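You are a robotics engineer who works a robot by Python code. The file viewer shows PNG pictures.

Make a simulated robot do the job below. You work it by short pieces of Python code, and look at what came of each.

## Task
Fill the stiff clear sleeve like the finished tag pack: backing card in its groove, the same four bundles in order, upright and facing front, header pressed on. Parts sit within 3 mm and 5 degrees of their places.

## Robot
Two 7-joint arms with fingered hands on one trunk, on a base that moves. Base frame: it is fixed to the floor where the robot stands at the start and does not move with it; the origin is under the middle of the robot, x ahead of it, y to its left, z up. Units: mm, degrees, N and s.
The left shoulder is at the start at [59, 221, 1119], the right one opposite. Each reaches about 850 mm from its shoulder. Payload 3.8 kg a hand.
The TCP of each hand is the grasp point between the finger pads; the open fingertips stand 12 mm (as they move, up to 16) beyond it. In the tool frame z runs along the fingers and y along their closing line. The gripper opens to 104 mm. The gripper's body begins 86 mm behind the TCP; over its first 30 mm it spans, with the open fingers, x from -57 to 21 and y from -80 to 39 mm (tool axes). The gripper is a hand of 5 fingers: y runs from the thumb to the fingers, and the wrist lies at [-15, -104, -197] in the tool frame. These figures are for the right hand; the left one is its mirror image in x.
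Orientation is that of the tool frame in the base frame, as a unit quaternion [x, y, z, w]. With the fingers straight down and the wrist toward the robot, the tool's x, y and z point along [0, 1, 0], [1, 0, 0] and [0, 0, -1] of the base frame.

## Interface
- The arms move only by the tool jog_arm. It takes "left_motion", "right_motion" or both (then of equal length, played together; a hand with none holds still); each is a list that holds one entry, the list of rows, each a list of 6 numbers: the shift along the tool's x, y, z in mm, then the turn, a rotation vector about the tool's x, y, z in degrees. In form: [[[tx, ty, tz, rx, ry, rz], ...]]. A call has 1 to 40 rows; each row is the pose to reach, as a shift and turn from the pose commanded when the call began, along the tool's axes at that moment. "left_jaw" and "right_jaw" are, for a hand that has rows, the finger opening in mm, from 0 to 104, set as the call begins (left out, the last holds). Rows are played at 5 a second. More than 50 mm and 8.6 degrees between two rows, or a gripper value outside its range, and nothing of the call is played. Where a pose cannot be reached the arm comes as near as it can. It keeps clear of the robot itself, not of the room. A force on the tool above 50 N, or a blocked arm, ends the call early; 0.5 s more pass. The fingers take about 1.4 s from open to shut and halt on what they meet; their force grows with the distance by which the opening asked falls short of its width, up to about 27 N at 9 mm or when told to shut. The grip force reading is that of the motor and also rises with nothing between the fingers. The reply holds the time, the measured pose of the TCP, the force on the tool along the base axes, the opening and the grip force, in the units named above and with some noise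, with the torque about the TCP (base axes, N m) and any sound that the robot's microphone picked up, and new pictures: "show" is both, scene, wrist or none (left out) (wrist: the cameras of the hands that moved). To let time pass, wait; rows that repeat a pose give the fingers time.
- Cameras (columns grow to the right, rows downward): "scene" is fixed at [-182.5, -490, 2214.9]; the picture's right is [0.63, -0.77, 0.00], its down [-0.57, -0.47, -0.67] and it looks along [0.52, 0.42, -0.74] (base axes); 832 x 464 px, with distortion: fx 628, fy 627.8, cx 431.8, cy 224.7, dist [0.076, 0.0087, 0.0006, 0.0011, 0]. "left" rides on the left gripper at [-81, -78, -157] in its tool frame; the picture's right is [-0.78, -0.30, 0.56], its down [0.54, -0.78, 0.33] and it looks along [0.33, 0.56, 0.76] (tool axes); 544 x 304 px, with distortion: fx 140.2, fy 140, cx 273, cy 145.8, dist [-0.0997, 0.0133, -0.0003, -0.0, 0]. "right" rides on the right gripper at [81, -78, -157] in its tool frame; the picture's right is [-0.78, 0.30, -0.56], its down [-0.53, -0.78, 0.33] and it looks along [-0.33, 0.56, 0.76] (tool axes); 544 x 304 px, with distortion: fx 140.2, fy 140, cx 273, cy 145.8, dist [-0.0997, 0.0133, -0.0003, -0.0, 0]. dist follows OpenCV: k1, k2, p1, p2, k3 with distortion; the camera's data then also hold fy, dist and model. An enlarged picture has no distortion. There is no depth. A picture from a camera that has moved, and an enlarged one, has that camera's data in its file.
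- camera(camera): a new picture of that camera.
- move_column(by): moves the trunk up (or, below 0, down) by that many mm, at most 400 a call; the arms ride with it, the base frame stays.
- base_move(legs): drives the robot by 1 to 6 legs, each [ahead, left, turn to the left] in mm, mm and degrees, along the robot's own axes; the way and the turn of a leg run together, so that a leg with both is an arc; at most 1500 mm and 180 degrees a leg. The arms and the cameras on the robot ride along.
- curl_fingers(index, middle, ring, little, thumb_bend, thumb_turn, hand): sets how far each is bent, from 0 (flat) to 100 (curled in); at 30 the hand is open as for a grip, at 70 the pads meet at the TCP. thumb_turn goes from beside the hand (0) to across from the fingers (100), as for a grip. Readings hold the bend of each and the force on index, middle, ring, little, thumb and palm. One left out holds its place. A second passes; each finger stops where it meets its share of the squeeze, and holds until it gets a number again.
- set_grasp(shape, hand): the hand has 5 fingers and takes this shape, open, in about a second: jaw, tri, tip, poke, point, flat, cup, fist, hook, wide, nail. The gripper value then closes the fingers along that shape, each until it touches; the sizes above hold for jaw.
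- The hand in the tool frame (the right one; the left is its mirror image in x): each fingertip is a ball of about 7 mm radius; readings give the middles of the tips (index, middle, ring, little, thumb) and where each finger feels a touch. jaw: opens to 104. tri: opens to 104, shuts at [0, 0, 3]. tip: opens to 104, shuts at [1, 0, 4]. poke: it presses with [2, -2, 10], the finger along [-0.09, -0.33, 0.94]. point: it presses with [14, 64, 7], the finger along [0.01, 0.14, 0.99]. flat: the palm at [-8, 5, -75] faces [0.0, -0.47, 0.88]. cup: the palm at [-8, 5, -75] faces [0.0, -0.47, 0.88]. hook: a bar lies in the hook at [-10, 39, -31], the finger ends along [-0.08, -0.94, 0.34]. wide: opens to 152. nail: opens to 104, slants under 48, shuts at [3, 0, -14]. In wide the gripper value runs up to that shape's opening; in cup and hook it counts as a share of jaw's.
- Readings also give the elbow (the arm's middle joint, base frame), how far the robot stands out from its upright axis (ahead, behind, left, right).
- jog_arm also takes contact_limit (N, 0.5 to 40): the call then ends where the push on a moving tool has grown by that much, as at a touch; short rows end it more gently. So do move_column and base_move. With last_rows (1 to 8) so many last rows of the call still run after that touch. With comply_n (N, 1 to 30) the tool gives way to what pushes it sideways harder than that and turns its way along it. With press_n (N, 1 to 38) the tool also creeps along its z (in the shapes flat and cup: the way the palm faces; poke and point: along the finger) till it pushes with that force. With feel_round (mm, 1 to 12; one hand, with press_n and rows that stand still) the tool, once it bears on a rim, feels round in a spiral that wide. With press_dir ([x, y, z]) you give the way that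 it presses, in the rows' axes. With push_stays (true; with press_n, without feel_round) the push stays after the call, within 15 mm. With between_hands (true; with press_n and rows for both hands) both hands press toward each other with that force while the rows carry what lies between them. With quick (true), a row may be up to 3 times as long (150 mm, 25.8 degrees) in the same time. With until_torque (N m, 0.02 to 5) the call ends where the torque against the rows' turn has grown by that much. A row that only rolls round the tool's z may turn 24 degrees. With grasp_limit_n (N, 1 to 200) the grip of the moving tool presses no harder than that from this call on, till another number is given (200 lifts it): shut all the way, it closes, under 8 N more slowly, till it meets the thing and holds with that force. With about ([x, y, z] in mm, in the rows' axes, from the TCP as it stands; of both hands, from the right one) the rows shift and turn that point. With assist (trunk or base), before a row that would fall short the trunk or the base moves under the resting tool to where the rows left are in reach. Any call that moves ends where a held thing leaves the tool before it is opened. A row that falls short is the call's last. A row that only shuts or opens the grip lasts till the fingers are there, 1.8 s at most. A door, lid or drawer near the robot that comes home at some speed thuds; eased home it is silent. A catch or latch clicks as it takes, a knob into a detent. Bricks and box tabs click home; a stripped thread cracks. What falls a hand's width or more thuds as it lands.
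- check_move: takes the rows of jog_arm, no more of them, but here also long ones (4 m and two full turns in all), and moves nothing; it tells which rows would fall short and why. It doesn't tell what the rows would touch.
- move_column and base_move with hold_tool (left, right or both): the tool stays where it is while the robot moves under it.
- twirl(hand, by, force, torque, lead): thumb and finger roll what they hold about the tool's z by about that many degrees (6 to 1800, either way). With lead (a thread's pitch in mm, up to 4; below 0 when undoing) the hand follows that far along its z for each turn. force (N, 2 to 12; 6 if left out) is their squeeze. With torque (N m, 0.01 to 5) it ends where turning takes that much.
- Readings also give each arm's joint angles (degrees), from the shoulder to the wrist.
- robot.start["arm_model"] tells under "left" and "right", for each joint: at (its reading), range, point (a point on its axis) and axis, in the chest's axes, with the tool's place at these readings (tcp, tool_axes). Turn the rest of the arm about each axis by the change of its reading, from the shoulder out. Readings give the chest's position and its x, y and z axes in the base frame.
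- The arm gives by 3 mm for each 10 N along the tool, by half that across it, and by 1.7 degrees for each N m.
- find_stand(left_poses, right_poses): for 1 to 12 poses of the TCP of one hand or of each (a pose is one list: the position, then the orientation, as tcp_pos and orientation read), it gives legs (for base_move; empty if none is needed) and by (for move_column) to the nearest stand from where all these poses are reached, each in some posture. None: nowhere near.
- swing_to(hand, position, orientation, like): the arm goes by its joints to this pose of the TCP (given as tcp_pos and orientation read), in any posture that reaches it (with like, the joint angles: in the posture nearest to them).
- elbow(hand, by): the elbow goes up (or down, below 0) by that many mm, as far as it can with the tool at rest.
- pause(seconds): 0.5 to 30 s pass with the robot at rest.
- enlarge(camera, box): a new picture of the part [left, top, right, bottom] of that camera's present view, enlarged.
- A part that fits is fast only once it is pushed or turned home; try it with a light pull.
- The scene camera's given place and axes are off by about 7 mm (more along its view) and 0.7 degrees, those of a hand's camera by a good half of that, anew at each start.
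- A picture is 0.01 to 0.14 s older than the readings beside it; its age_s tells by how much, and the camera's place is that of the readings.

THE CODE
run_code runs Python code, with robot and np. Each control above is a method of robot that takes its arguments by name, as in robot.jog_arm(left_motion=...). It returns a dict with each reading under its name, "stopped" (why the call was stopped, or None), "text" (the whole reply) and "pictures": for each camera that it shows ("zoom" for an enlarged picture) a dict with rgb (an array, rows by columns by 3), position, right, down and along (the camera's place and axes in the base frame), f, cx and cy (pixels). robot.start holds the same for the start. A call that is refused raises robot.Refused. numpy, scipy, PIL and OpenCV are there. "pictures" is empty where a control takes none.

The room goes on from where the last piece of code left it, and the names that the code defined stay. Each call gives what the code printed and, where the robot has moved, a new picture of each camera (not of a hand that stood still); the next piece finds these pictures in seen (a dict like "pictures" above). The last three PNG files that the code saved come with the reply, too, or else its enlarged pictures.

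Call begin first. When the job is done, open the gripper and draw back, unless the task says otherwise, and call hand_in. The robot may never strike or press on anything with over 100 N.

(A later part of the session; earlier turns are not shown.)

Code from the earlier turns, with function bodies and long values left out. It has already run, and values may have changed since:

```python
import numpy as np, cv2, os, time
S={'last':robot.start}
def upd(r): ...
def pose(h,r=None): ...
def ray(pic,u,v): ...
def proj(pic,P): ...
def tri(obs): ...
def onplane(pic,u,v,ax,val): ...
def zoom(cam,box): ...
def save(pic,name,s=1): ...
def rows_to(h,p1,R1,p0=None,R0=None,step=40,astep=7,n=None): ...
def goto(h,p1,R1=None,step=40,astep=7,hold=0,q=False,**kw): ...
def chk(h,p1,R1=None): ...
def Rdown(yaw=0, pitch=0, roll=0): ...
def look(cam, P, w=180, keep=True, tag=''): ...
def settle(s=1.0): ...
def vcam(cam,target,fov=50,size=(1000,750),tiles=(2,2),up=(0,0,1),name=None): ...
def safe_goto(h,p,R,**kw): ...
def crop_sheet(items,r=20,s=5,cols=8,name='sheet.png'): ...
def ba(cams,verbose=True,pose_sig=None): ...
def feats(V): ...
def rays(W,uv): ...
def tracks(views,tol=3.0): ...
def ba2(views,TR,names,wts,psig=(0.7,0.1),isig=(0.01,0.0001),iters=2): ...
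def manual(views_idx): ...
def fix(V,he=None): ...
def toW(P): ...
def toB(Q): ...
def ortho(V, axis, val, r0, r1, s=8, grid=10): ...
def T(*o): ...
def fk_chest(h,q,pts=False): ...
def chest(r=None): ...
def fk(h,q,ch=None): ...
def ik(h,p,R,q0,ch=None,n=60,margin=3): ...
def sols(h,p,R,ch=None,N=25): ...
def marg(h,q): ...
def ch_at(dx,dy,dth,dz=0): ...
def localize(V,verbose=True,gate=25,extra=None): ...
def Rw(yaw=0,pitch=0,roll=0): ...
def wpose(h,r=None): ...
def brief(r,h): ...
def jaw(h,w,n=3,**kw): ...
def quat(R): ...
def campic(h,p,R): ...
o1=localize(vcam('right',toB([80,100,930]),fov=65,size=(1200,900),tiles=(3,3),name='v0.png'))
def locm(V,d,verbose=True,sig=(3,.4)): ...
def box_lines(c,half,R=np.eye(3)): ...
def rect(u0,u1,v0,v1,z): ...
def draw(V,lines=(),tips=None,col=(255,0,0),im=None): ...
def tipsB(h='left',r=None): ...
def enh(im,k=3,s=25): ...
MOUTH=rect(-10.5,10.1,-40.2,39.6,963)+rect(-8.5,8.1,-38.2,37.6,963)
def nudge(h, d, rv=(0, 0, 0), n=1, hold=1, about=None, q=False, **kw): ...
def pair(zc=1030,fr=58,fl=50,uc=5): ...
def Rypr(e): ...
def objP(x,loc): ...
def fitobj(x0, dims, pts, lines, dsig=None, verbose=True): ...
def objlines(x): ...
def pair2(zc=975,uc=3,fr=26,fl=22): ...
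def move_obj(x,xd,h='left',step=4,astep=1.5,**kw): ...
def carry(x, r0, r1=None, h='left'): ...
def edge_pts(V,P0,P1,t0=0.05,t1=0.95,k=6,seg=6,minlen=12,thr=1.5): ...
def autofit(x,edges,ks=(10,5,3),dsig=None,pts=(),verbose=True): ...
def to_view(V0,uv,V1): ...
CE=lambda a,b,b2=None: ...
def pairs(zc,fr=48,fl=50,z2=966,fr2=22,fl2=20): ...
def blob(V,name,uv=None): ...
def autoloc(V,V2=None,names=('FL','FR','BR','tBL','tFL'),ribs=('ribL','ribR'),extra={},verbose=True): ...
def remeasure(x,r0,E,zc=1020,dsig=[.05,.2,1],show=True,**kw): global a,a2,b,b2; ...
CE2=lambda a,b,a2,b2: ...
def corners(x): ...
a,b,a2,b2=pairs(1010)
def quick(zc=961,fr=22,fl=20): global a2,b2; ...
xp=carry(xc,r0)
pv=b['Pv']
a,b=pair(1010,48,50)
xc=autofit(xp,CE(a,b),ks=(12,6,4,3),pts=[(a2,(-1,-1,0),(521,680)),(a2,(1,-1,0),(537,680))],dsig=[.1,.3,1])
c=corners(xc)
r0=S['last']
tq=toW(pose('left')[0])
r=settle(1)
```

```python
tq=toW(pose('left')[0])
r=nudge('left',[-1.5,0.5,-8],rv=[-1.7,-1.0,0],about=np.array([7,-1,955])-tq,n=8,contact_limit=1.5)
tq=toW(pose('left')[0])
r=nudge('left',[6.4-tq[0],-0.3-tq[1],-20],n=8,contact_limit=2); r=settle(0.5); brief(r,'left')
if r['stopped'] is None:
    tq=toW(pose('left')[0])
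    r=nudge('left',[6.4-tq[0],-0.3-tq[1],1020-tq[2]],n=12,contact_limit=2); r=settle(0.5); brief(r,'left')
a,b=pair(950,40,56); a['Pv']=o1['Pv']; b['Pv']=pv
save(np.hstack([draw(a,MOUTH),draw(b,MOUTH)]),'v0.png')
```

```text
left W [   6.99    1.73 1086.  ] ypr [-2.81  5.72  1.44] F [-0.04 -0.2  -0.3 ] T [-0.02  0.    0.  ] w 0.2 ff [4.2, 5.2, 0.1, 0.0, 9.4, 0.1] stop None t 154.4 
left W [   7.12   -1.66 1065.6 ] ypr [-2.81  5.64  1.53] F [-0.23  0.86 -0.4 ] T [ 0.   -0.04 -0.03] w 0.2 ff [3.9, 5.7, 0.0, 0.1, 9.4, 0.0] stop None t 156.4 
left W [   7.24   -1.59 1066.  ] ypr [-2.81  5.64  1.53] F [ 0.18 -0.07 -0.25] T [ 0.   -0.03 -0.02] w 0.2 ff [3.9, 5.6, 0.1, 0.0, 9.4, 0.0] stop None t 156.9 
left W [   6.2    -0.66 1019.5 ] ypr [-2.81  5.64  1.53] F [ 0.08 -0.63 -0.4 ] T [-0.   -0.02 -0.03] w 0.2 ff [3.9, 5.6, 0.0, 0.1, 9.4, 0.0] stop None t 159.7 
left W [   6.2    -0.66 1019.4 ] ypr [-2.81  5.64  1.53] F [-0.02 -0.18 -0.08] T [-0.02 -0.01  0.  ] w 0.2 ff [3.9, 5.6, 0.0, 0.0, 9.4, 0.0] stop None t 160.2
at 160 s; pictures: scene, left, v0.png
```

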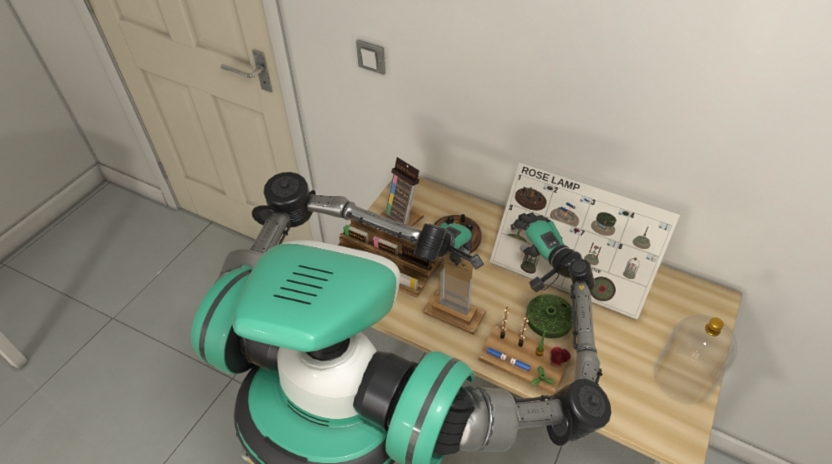

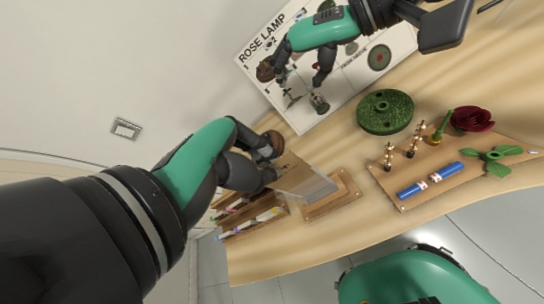

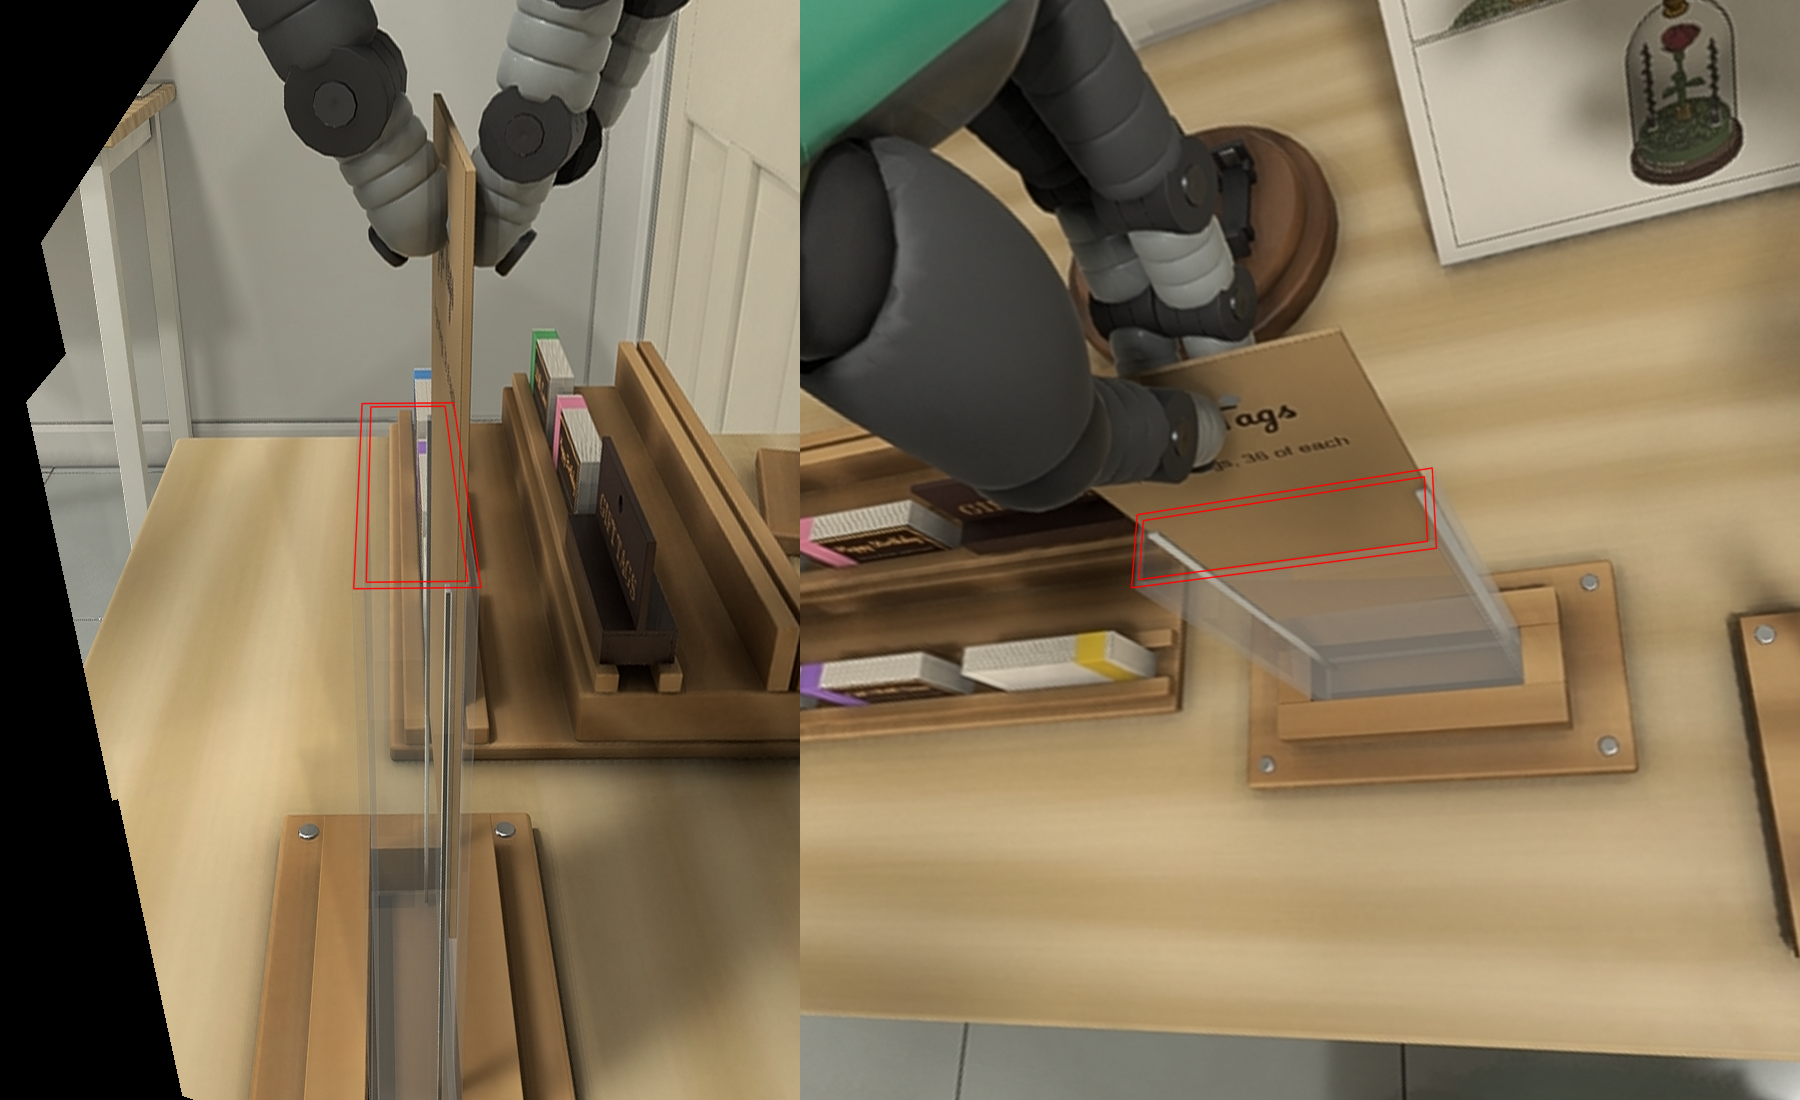

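```python
r=nudge('left',[0,0,-41],n=12,contact_limit=2); r=settle(0.5); brief(r,'left')
a3=vcam('right',toB([3,0,970]),fov=26,size=(800,900),tiles=(1,2)); a3['Pv']=o1['Pv']
r=jaw('left',22,n=6); brief(r,'left'); print(r['text'][-400:])
r=settle(1)
a4=vcam('right',toB([3,0,970]),fov=26,size=(800,900),tiles=(1,2)); a4['Pv']=o1['Pv']
save(np.hstack([a3['rgb'],a4['rgb']]),'v0.png')
r=nudge('left',[0,0,45],n=5); r=settle(1)
a,b=pair(920,40,50); a['Pv']=o1['Pv']; b['Pv']=pv
save(np.hstack([a['rgb'],b['rgb']]),'v1.png')
```

```text
left W [  4.47  -0.62 979.4 ] ypr [-2.81  5.64  1.53] F [-0.02 -0.1  -0.5 ] T [ 0.03 -0.02 -0.01] w 0.2 ff [4.4, 5.3, 0.0, 0.0, 9.4, 0.1] stop None t 163.3 
left W [  4.46  -0.72 979.5 ] ypr [-2.81  5.64  1.53] F [ 0.29 -0.39 -0.19] T [ 0.03 -0.02  0.02] w 0.2 ff [4.5, 5.2, 0.0, 0.0, 9.6, 0.0] stop None t 163.8 
left W [  4.46  -0.72 979.7 ] ypr [-2.81  5.64  1.53] F [ 0.22 -0.22 -0.07] T [-0.01  0.02  0.03] w 22.4 ff [0.0, 0.0, 0.1, 0.1, 0.2, 0.0] stop None t 166.2 
9, 47.8, -53.4, 76.8, -44.3, 36.9, 106.3]
right_elbow: [426.7, -372.3, 1076.4]
left joints allow a turn about the tool's z of: [220.0, -110.0]
trunk travel left (down, up): [-270.0, 186.0]
robot x, y, heading: [130.1, -3.9, 11.4]
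stands out: [692.0, 365.0, 346.0, 496.0]
chest position: [127.5, -0.6, 1195.9]
chest axes: [[0.976, 0.1959, -0.0955], [-0.1968, 0.9804, 0.0001], [0.0936, 0.0187, 0.9954]]
left W [   4.57   -1.15 1023.5 ] ypr [-2.81  5.64  1.53] F [-0.24 -0.16 -0.3 ] T [-0.01 -0.03  0.01] w 22.4 ff [0.0, 0.0, 0.1, 0.0, 0.1, 0.0] stop None t 168.6
at 170 s; pictures: scene, left, v0.png, v1.png
```

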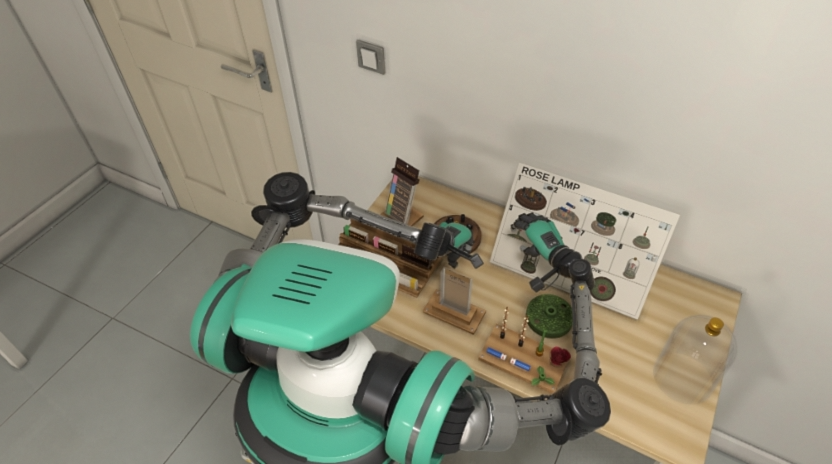

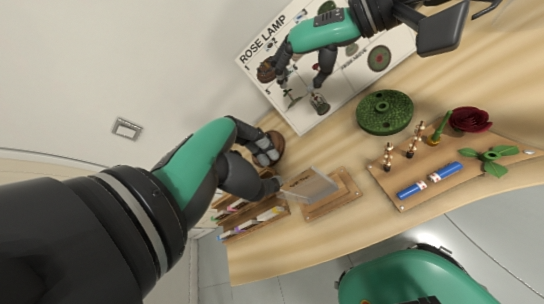

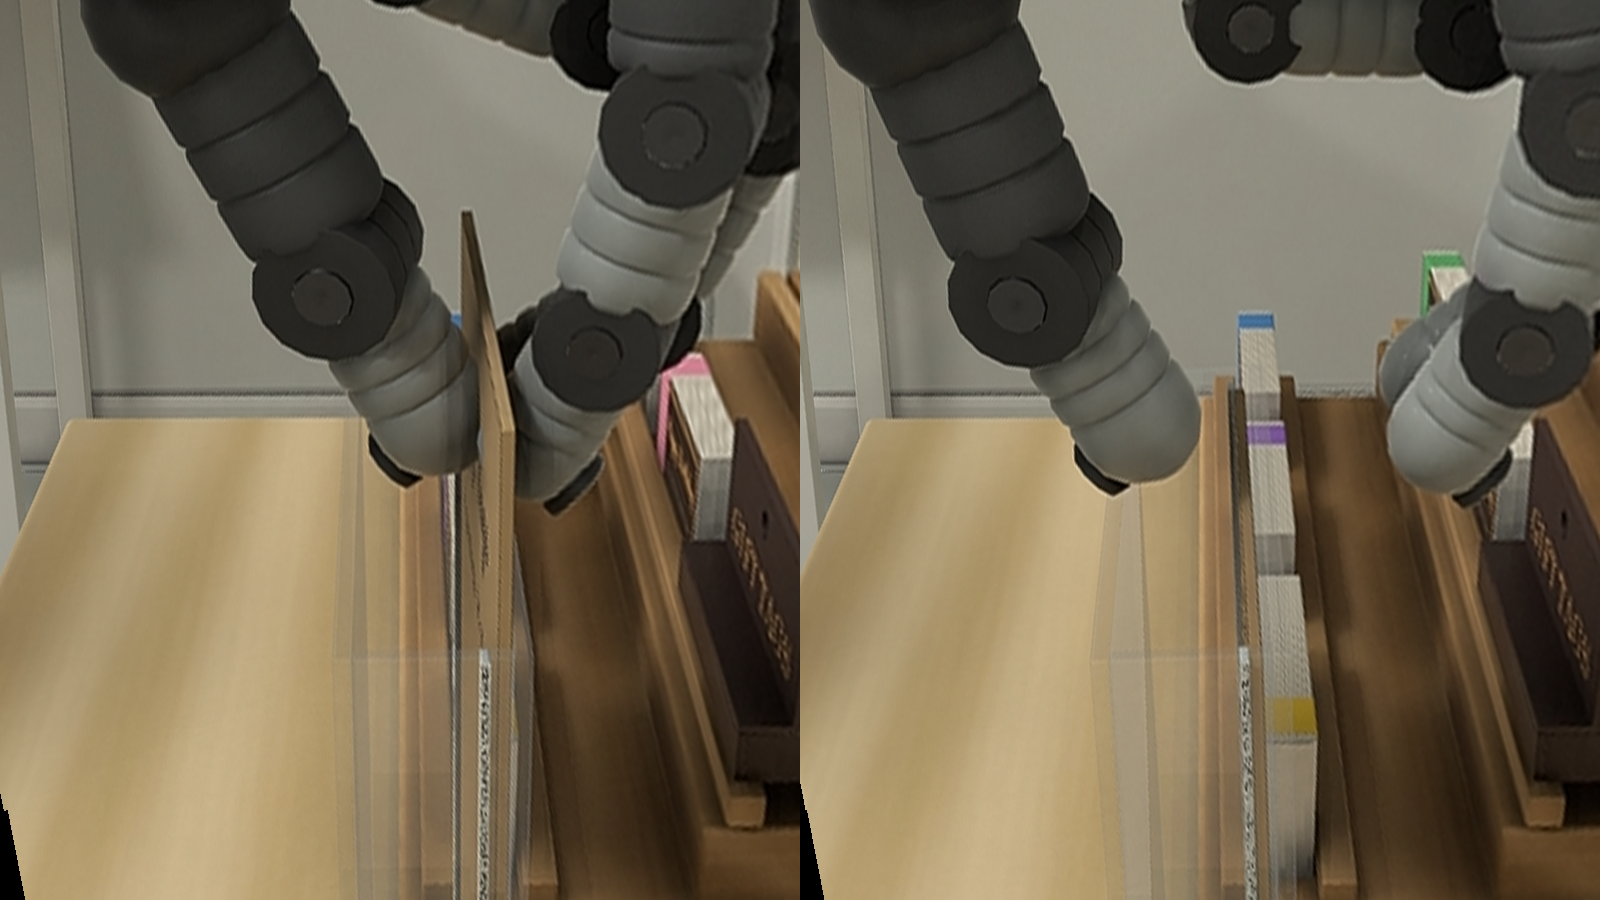

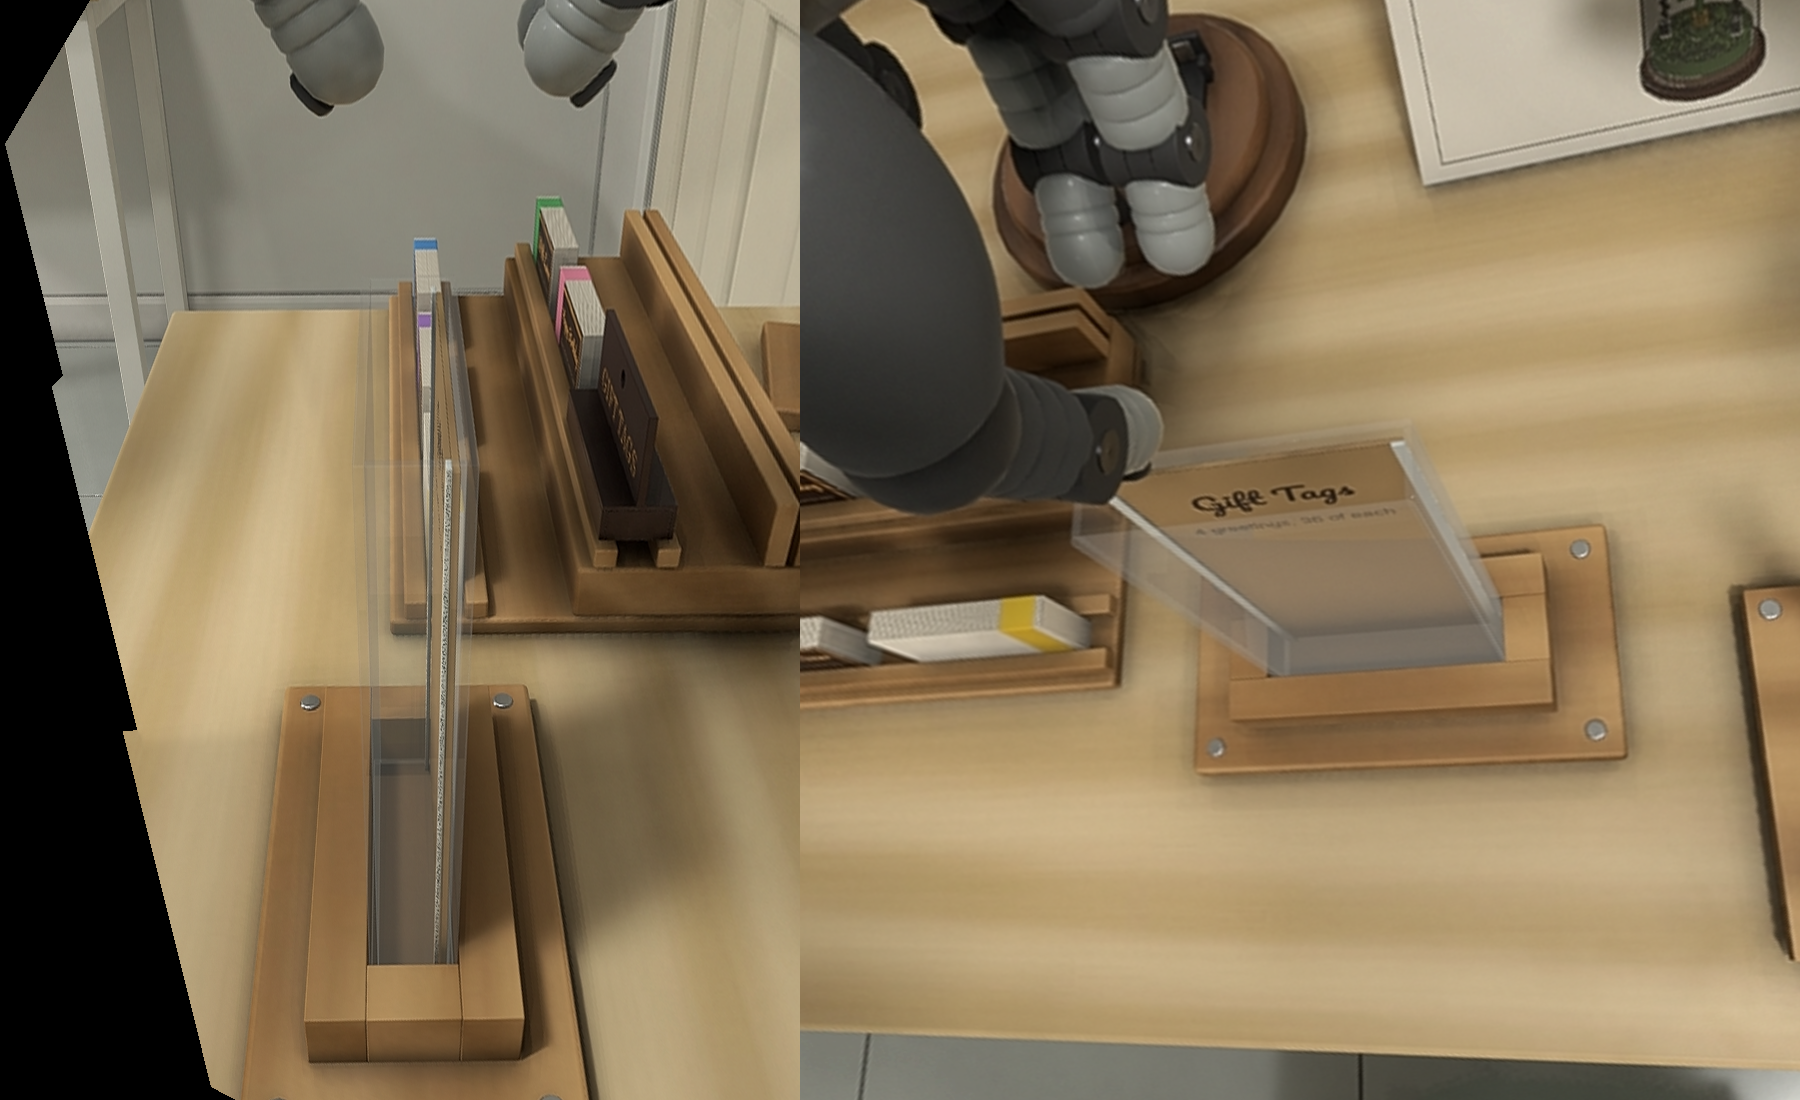

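```python
r=safe_goto('left',toB([40,200,1020]),Rw(),left_jaw=32)
r=safe_goto('left',toB([80,351.5,960]),Rw(),step=30)
r=safe_goto('left',toB([80,351.5,890]),Rw(),step=20); r=settle(1); brief(r,'left'); print(r['left_joint angles'],toW(r['left_elbow']))
BD=[12.0,74.0,37.5]
xg=np.r_[80,351.5,864.7-37.5,0,0,0,BD]
def atpick(x,fl=44,fr=12):
    c=toB(x[:3]+[0,0,x[8]])
    a5=vcam('right',c,fov=fr,size=(700,800),tiles=(1,1)); a5['Pv']=o1['Pv']
    b5=vcam('left',c,fov=fl,size=(1100,800),tiles=(2,2),up=(1,.2,0))
    save(np.hstack([draw(a5,objlines(x),tipsB()),draw(b5,objlines(x),tipsB())]),'v0.png'); print(toW(tipsB())); return a5,b5
a5,b5=atpick(xg)
```

```text
left W [  36.72  200.67 1022.3 ] ypr [ 0.1   0.15 -0.18] F [ 0.35 -0.27  0.6 ] T [0.02 0.04 0.01] w 31.9 ff [0.0, 0.0, 0.0, 0.1, 0.1, 0.0] stop None t 171.7 
left W [ 83.4 349.9 958.7] ypr [ 0.1  -0.22  0.27] F [-1.06  0.31 -0.5 ] T [-0.02  0.   -0.01] w 31.9 ff [0.1, 0.0, 0.1, 0.0, 0.0, 0.0] stop None t 174.0 
left W [ 79.27 352.16 890.4 ] ypr [ 0.1  -0.02 -0.16] F [0.14 0.18 0.1 ] T [-0.01 -0.02  0.03] w 31.8 ff [0.0, 0.0, 0.0, 0.1, 0.0, 0.0] stop None t 175.2 
left W [ 78.05 352.2  891.  ] ypr [ 0.1  -0.02 -0.16] F [0.08 0.17 0.1 ] T [-0.    0.03  0.02] w 31.8 ff [0.0, 0.0, 0.0, 0.0, 0.0, 0.1] stop None t 176.2 
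[86.0, 67.1, -95.7, 101.2, 55.9, -48.4, 48.4] [-304.57  524.26 1166.  ]
[[100.36 343.22 887.12]
 [101.43 361.73 887.17]
 [ 53.65 352.35 888.11]]
at 176 s; pictures: scene, left, v0.png
```

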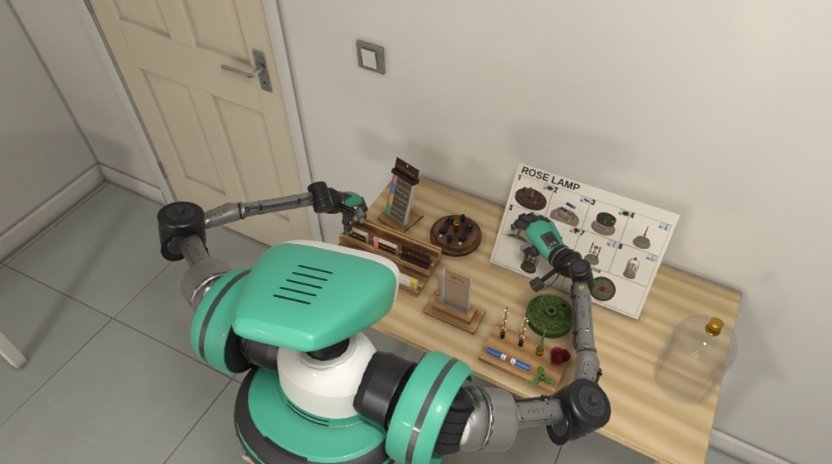

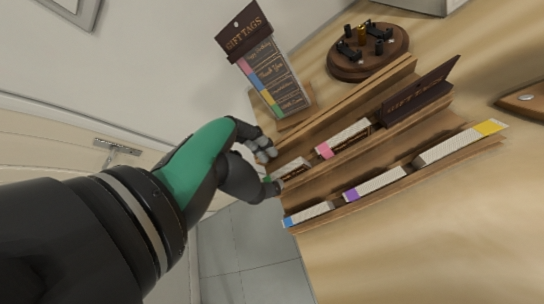

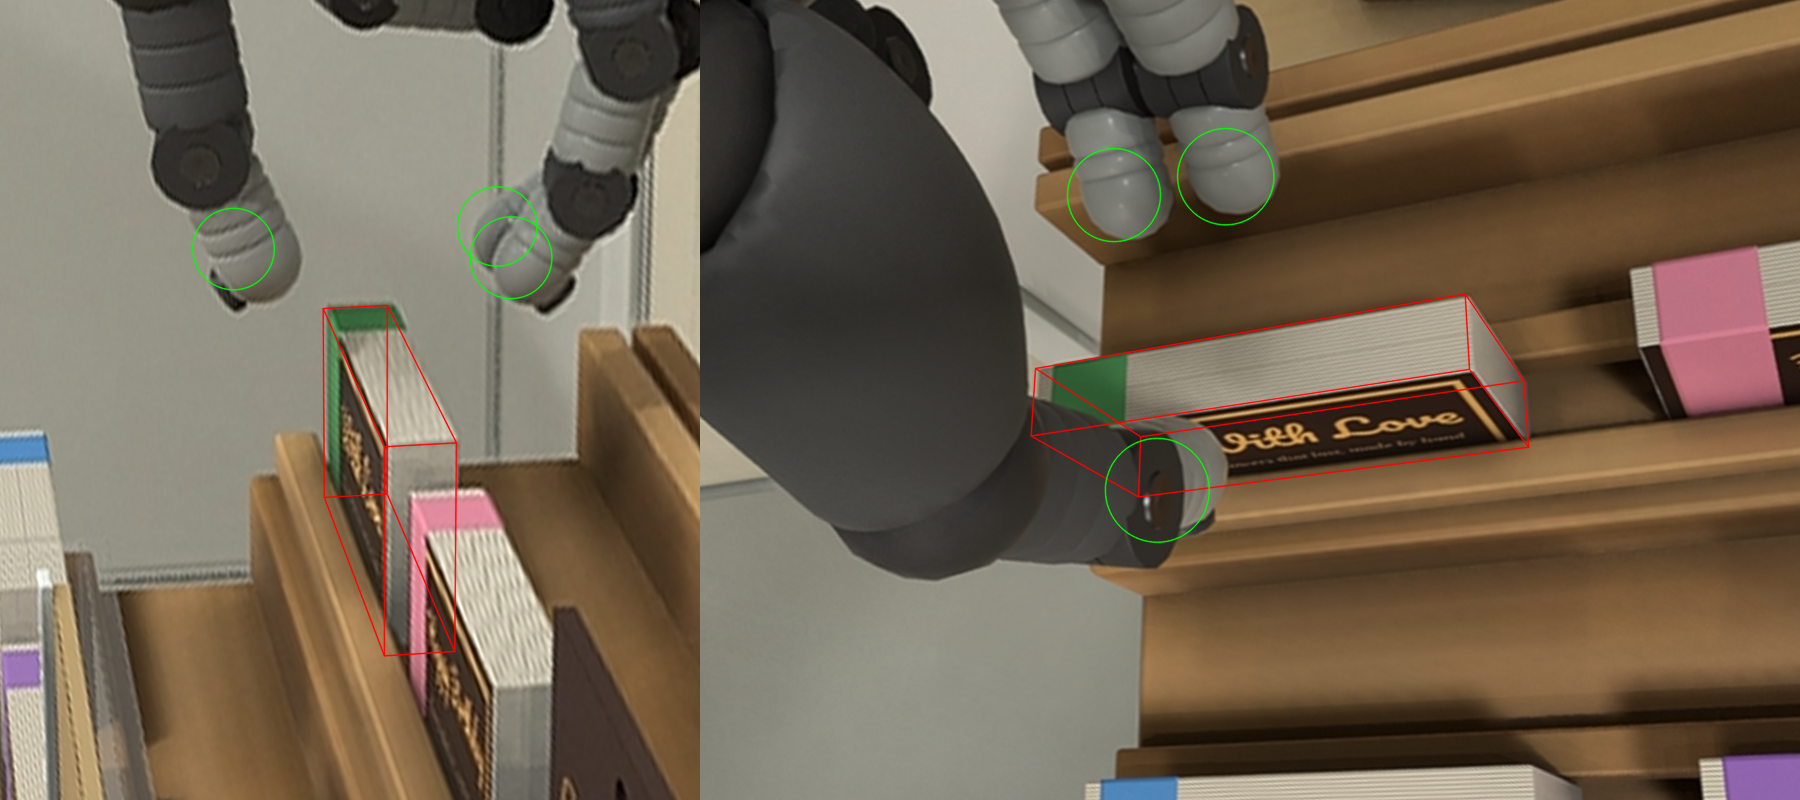

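```python
def gotoW(Q,R=None,h='left',step=5,**kw):
    return goto(h,toB(Q),R,step=step,hold=1,**kw)
r=gotoW([79.5,351.5,861],Rw(),contact_limit=3); r=settle(0.5); brief(r,'left')
r=jaw('left',0,n=8,grasp_limit_n=12); r=settle(0.5); brief(r,'left'); print(r['left_fingertips'],r['left_touch'])
a5,b5=atpick(xg)
```

```text
left W [ 79.07 351.18 858.5 ] ypr [0.09 0.27 0.22] F [ 0.1  -0.53  0.4 ] T [0.03 0.   0.  ] w 31.8 ff [0.0, 0.1, 0.0, 0.0, 0.0, 0.0] stop None t 178.0 
left W [ 79.25 351.04 858.9 ] ypr [0.01 0.35 0.29] F [ 0.33  0.32 -0.14] T [-0.   -0.01 -0.01] w 31.8 ff [0.0, 0.0, 0.1, 0.0, 0.0, 0.0] stop None t 178.5 
left W [ 81.21 351.67 858.8 ] ypr [0.01 0.35 0.29] F [-0.2  -0.02  0.24] T [ 0.01 -0.02  0.01] w 7.3 ff [5.7, 6.1, 0.1, 0.0, 11.5, 0.0] stop None t 181.6 
[[-9.0, 8.7, 4.7], [8.2, 9.4, 3.8], [24.7, -4.1, -65.8], [37.0, -6.1, -71.0], [0.1, -13.7, 2.1]] [[-9.6, 5.0, 3.9], [9.6, 3.2, 4.0], None, None, [-0.2, -6.6, 3.3]]
[[ 89.94 342.69 854.11]
 [ 90.63 359.89 855.1 ]
 [ 67.52 351.78 856.62]]
at 182 s; pictures: scene, left, v0.png
```

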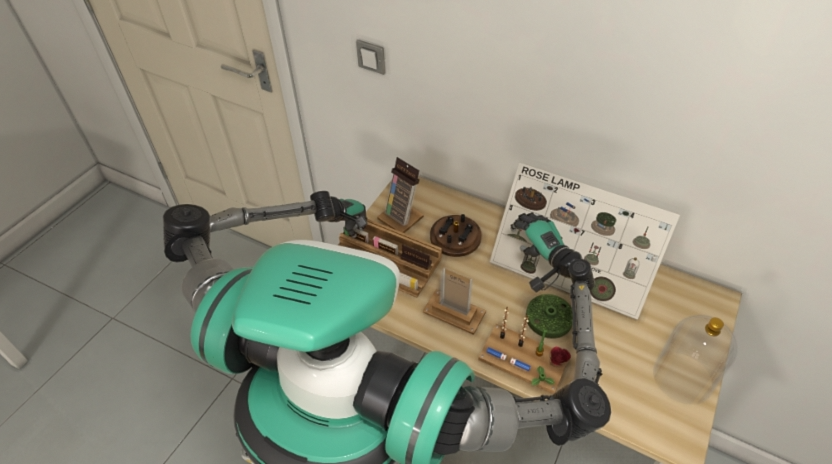

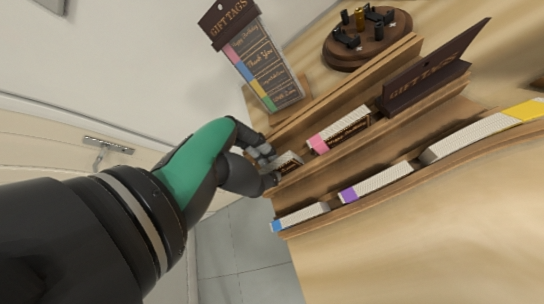

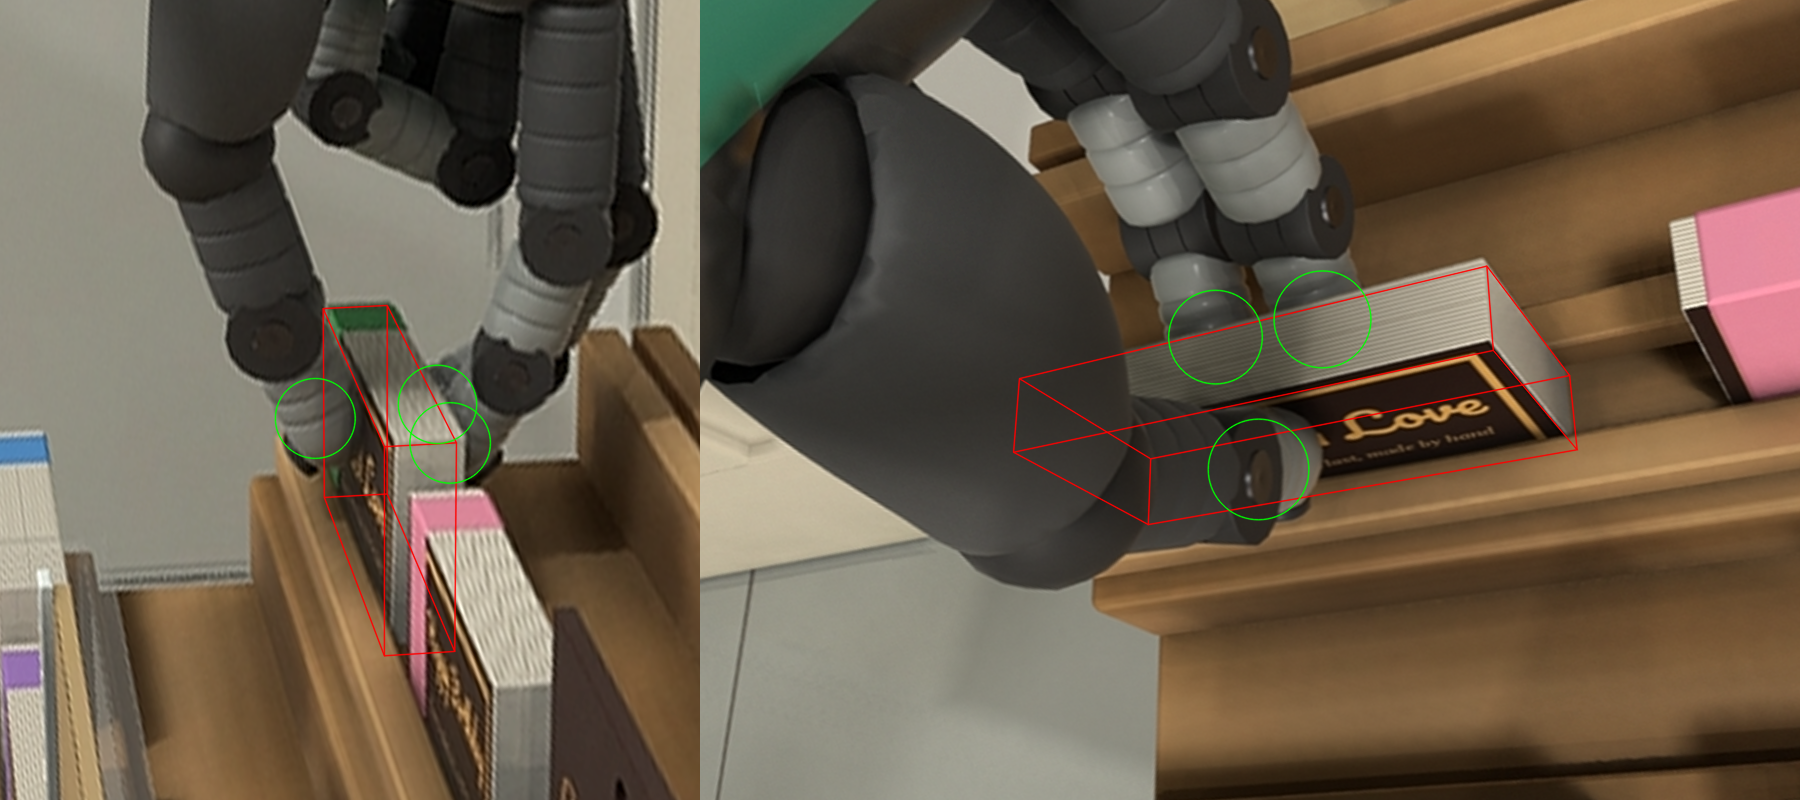

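```python
r0=S['last']; xg[0]+=1
r=nudge('left',[0,0,30],n=6,contact_limit=4)
r=goto('left',toB([60,330,1020]),Rw(),step=25)
r=safe_goto('left',toB([0,0,1025]),Rw(),step=25)
r=gotoW([0,0,1010],Rw()); r=settle(1.5); brief(r,'left'); print(r['left_fingertips'],r['left_touch'])
xb=carry(xg,r0); print(xb)
def bviews(zc=985):
    global a,b,a2,b2
    pv=b.get('Pv',np.zeros(6))
    a2=vcam('right',toB([0,0,zc]),fov=24,size=(800,1000),tiles=(1,2)); a2['Pv']=o1['Pv']
    b=vcam('left',toB([-5,0,zc-30]),fov=60,size=(1100,1000),tiles=(2,2),up=(1,.2,0)); b['Pv']=pv
    b2=vcam('left',toB([-2,0,zc]),fov=34,size=(1000,1000),tiles=(2,2),up=(1,.2,0)); b2['Pv']=pv
    a=a2
bviews(); autoloc(b,b2,names=('FL','FR','BR','tBL'),ribs=())
save(np.hstack([draw(a2,objlines(xb)+MOUTH),draw(b2,objlines(xb)+MOUTH)]),'v0.png'); save(np.hstack([a2['rgb'],b2['rgb']]),'v1.png'); save(b,'v2.png')
```

```text
left W [ 81.32 351.74 890.1 ] ypr [0.09 0.34 0.13] F [ 0.71  2.   -1.  ] T [ 0.02 -0.02  0.02] w 6.7 ff [4.7, 6.5, 0.1, 0.1, 11.2, 0.0] stop None t 183.2 
left W [  59.56  332.25 1018.9 ] ypr [0.1  0.25 0.06] F [ 0.8  -0.06 -0.1 ] T [ 0.01 -0.    0.02] w 6.4 ff [4.8, 6.3, 0.1, 0.0, 11.0, 0.0] stop None t 184.9 
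left W [   0.18   -1.7  1027.  ] ypr [-0.23 -0.41 -0.04] F [-0.69  1.16 -1.  ] T [-0.03  0.01  0.02] w 6.0 ff [5.1, 6.3, 0.0, 0.1, 11.5, 0.1] stop None t 188.3 
left W [  -2.51    0.68 1009.9 ] ypr [-0.15 -0.    0.  ] F [ 0.22 -0.45 -0.9 ] T [-0.02 -0.01 -0.02] w 6.4 ff [4.9, 6.3, 0.0, 0.1, 11.2, 0.1] stop None t 189.4 
left W [  -2.53    0.58 1010.2 ] ypr [-0.15 -0.    0.  ] F [-0.04 -0.11 -0.49] T [0.01 0.02 0.01] w 7.5 ff [4.9, 6.5, 0.0, 0.0, 11.3, 0.1] stop None t 190.9 
[[-8.9, 8.4, 3.0], [8.9, 8.0, 2.8], [26.0, -4.0, -65.6], [37.0, -6.1, -71.0], [0.2, -13.0, 3.4]] [[-8.9, 4.0, 3.9], [9.2, 3.5, 4.6], None, None, [0.2, -8.0, 3.2]]
[ -2.93   0.25 978.6   -0.16   0.35  -0.29  12.    74.    37.5 ]
locm left dP(W) [0.09 0.19 0.5 ] dR(W) [ 0.02 -0.03 -0.04] {'FL': [-0.0, 0.4], 'FR': [-1.2, -0.5], 'BR': [0.6, -0.0], 'tBL': [0.2, 0.1]}
at 191 s; pictures: scene, left, v0.png, v1.png, v2.png
```

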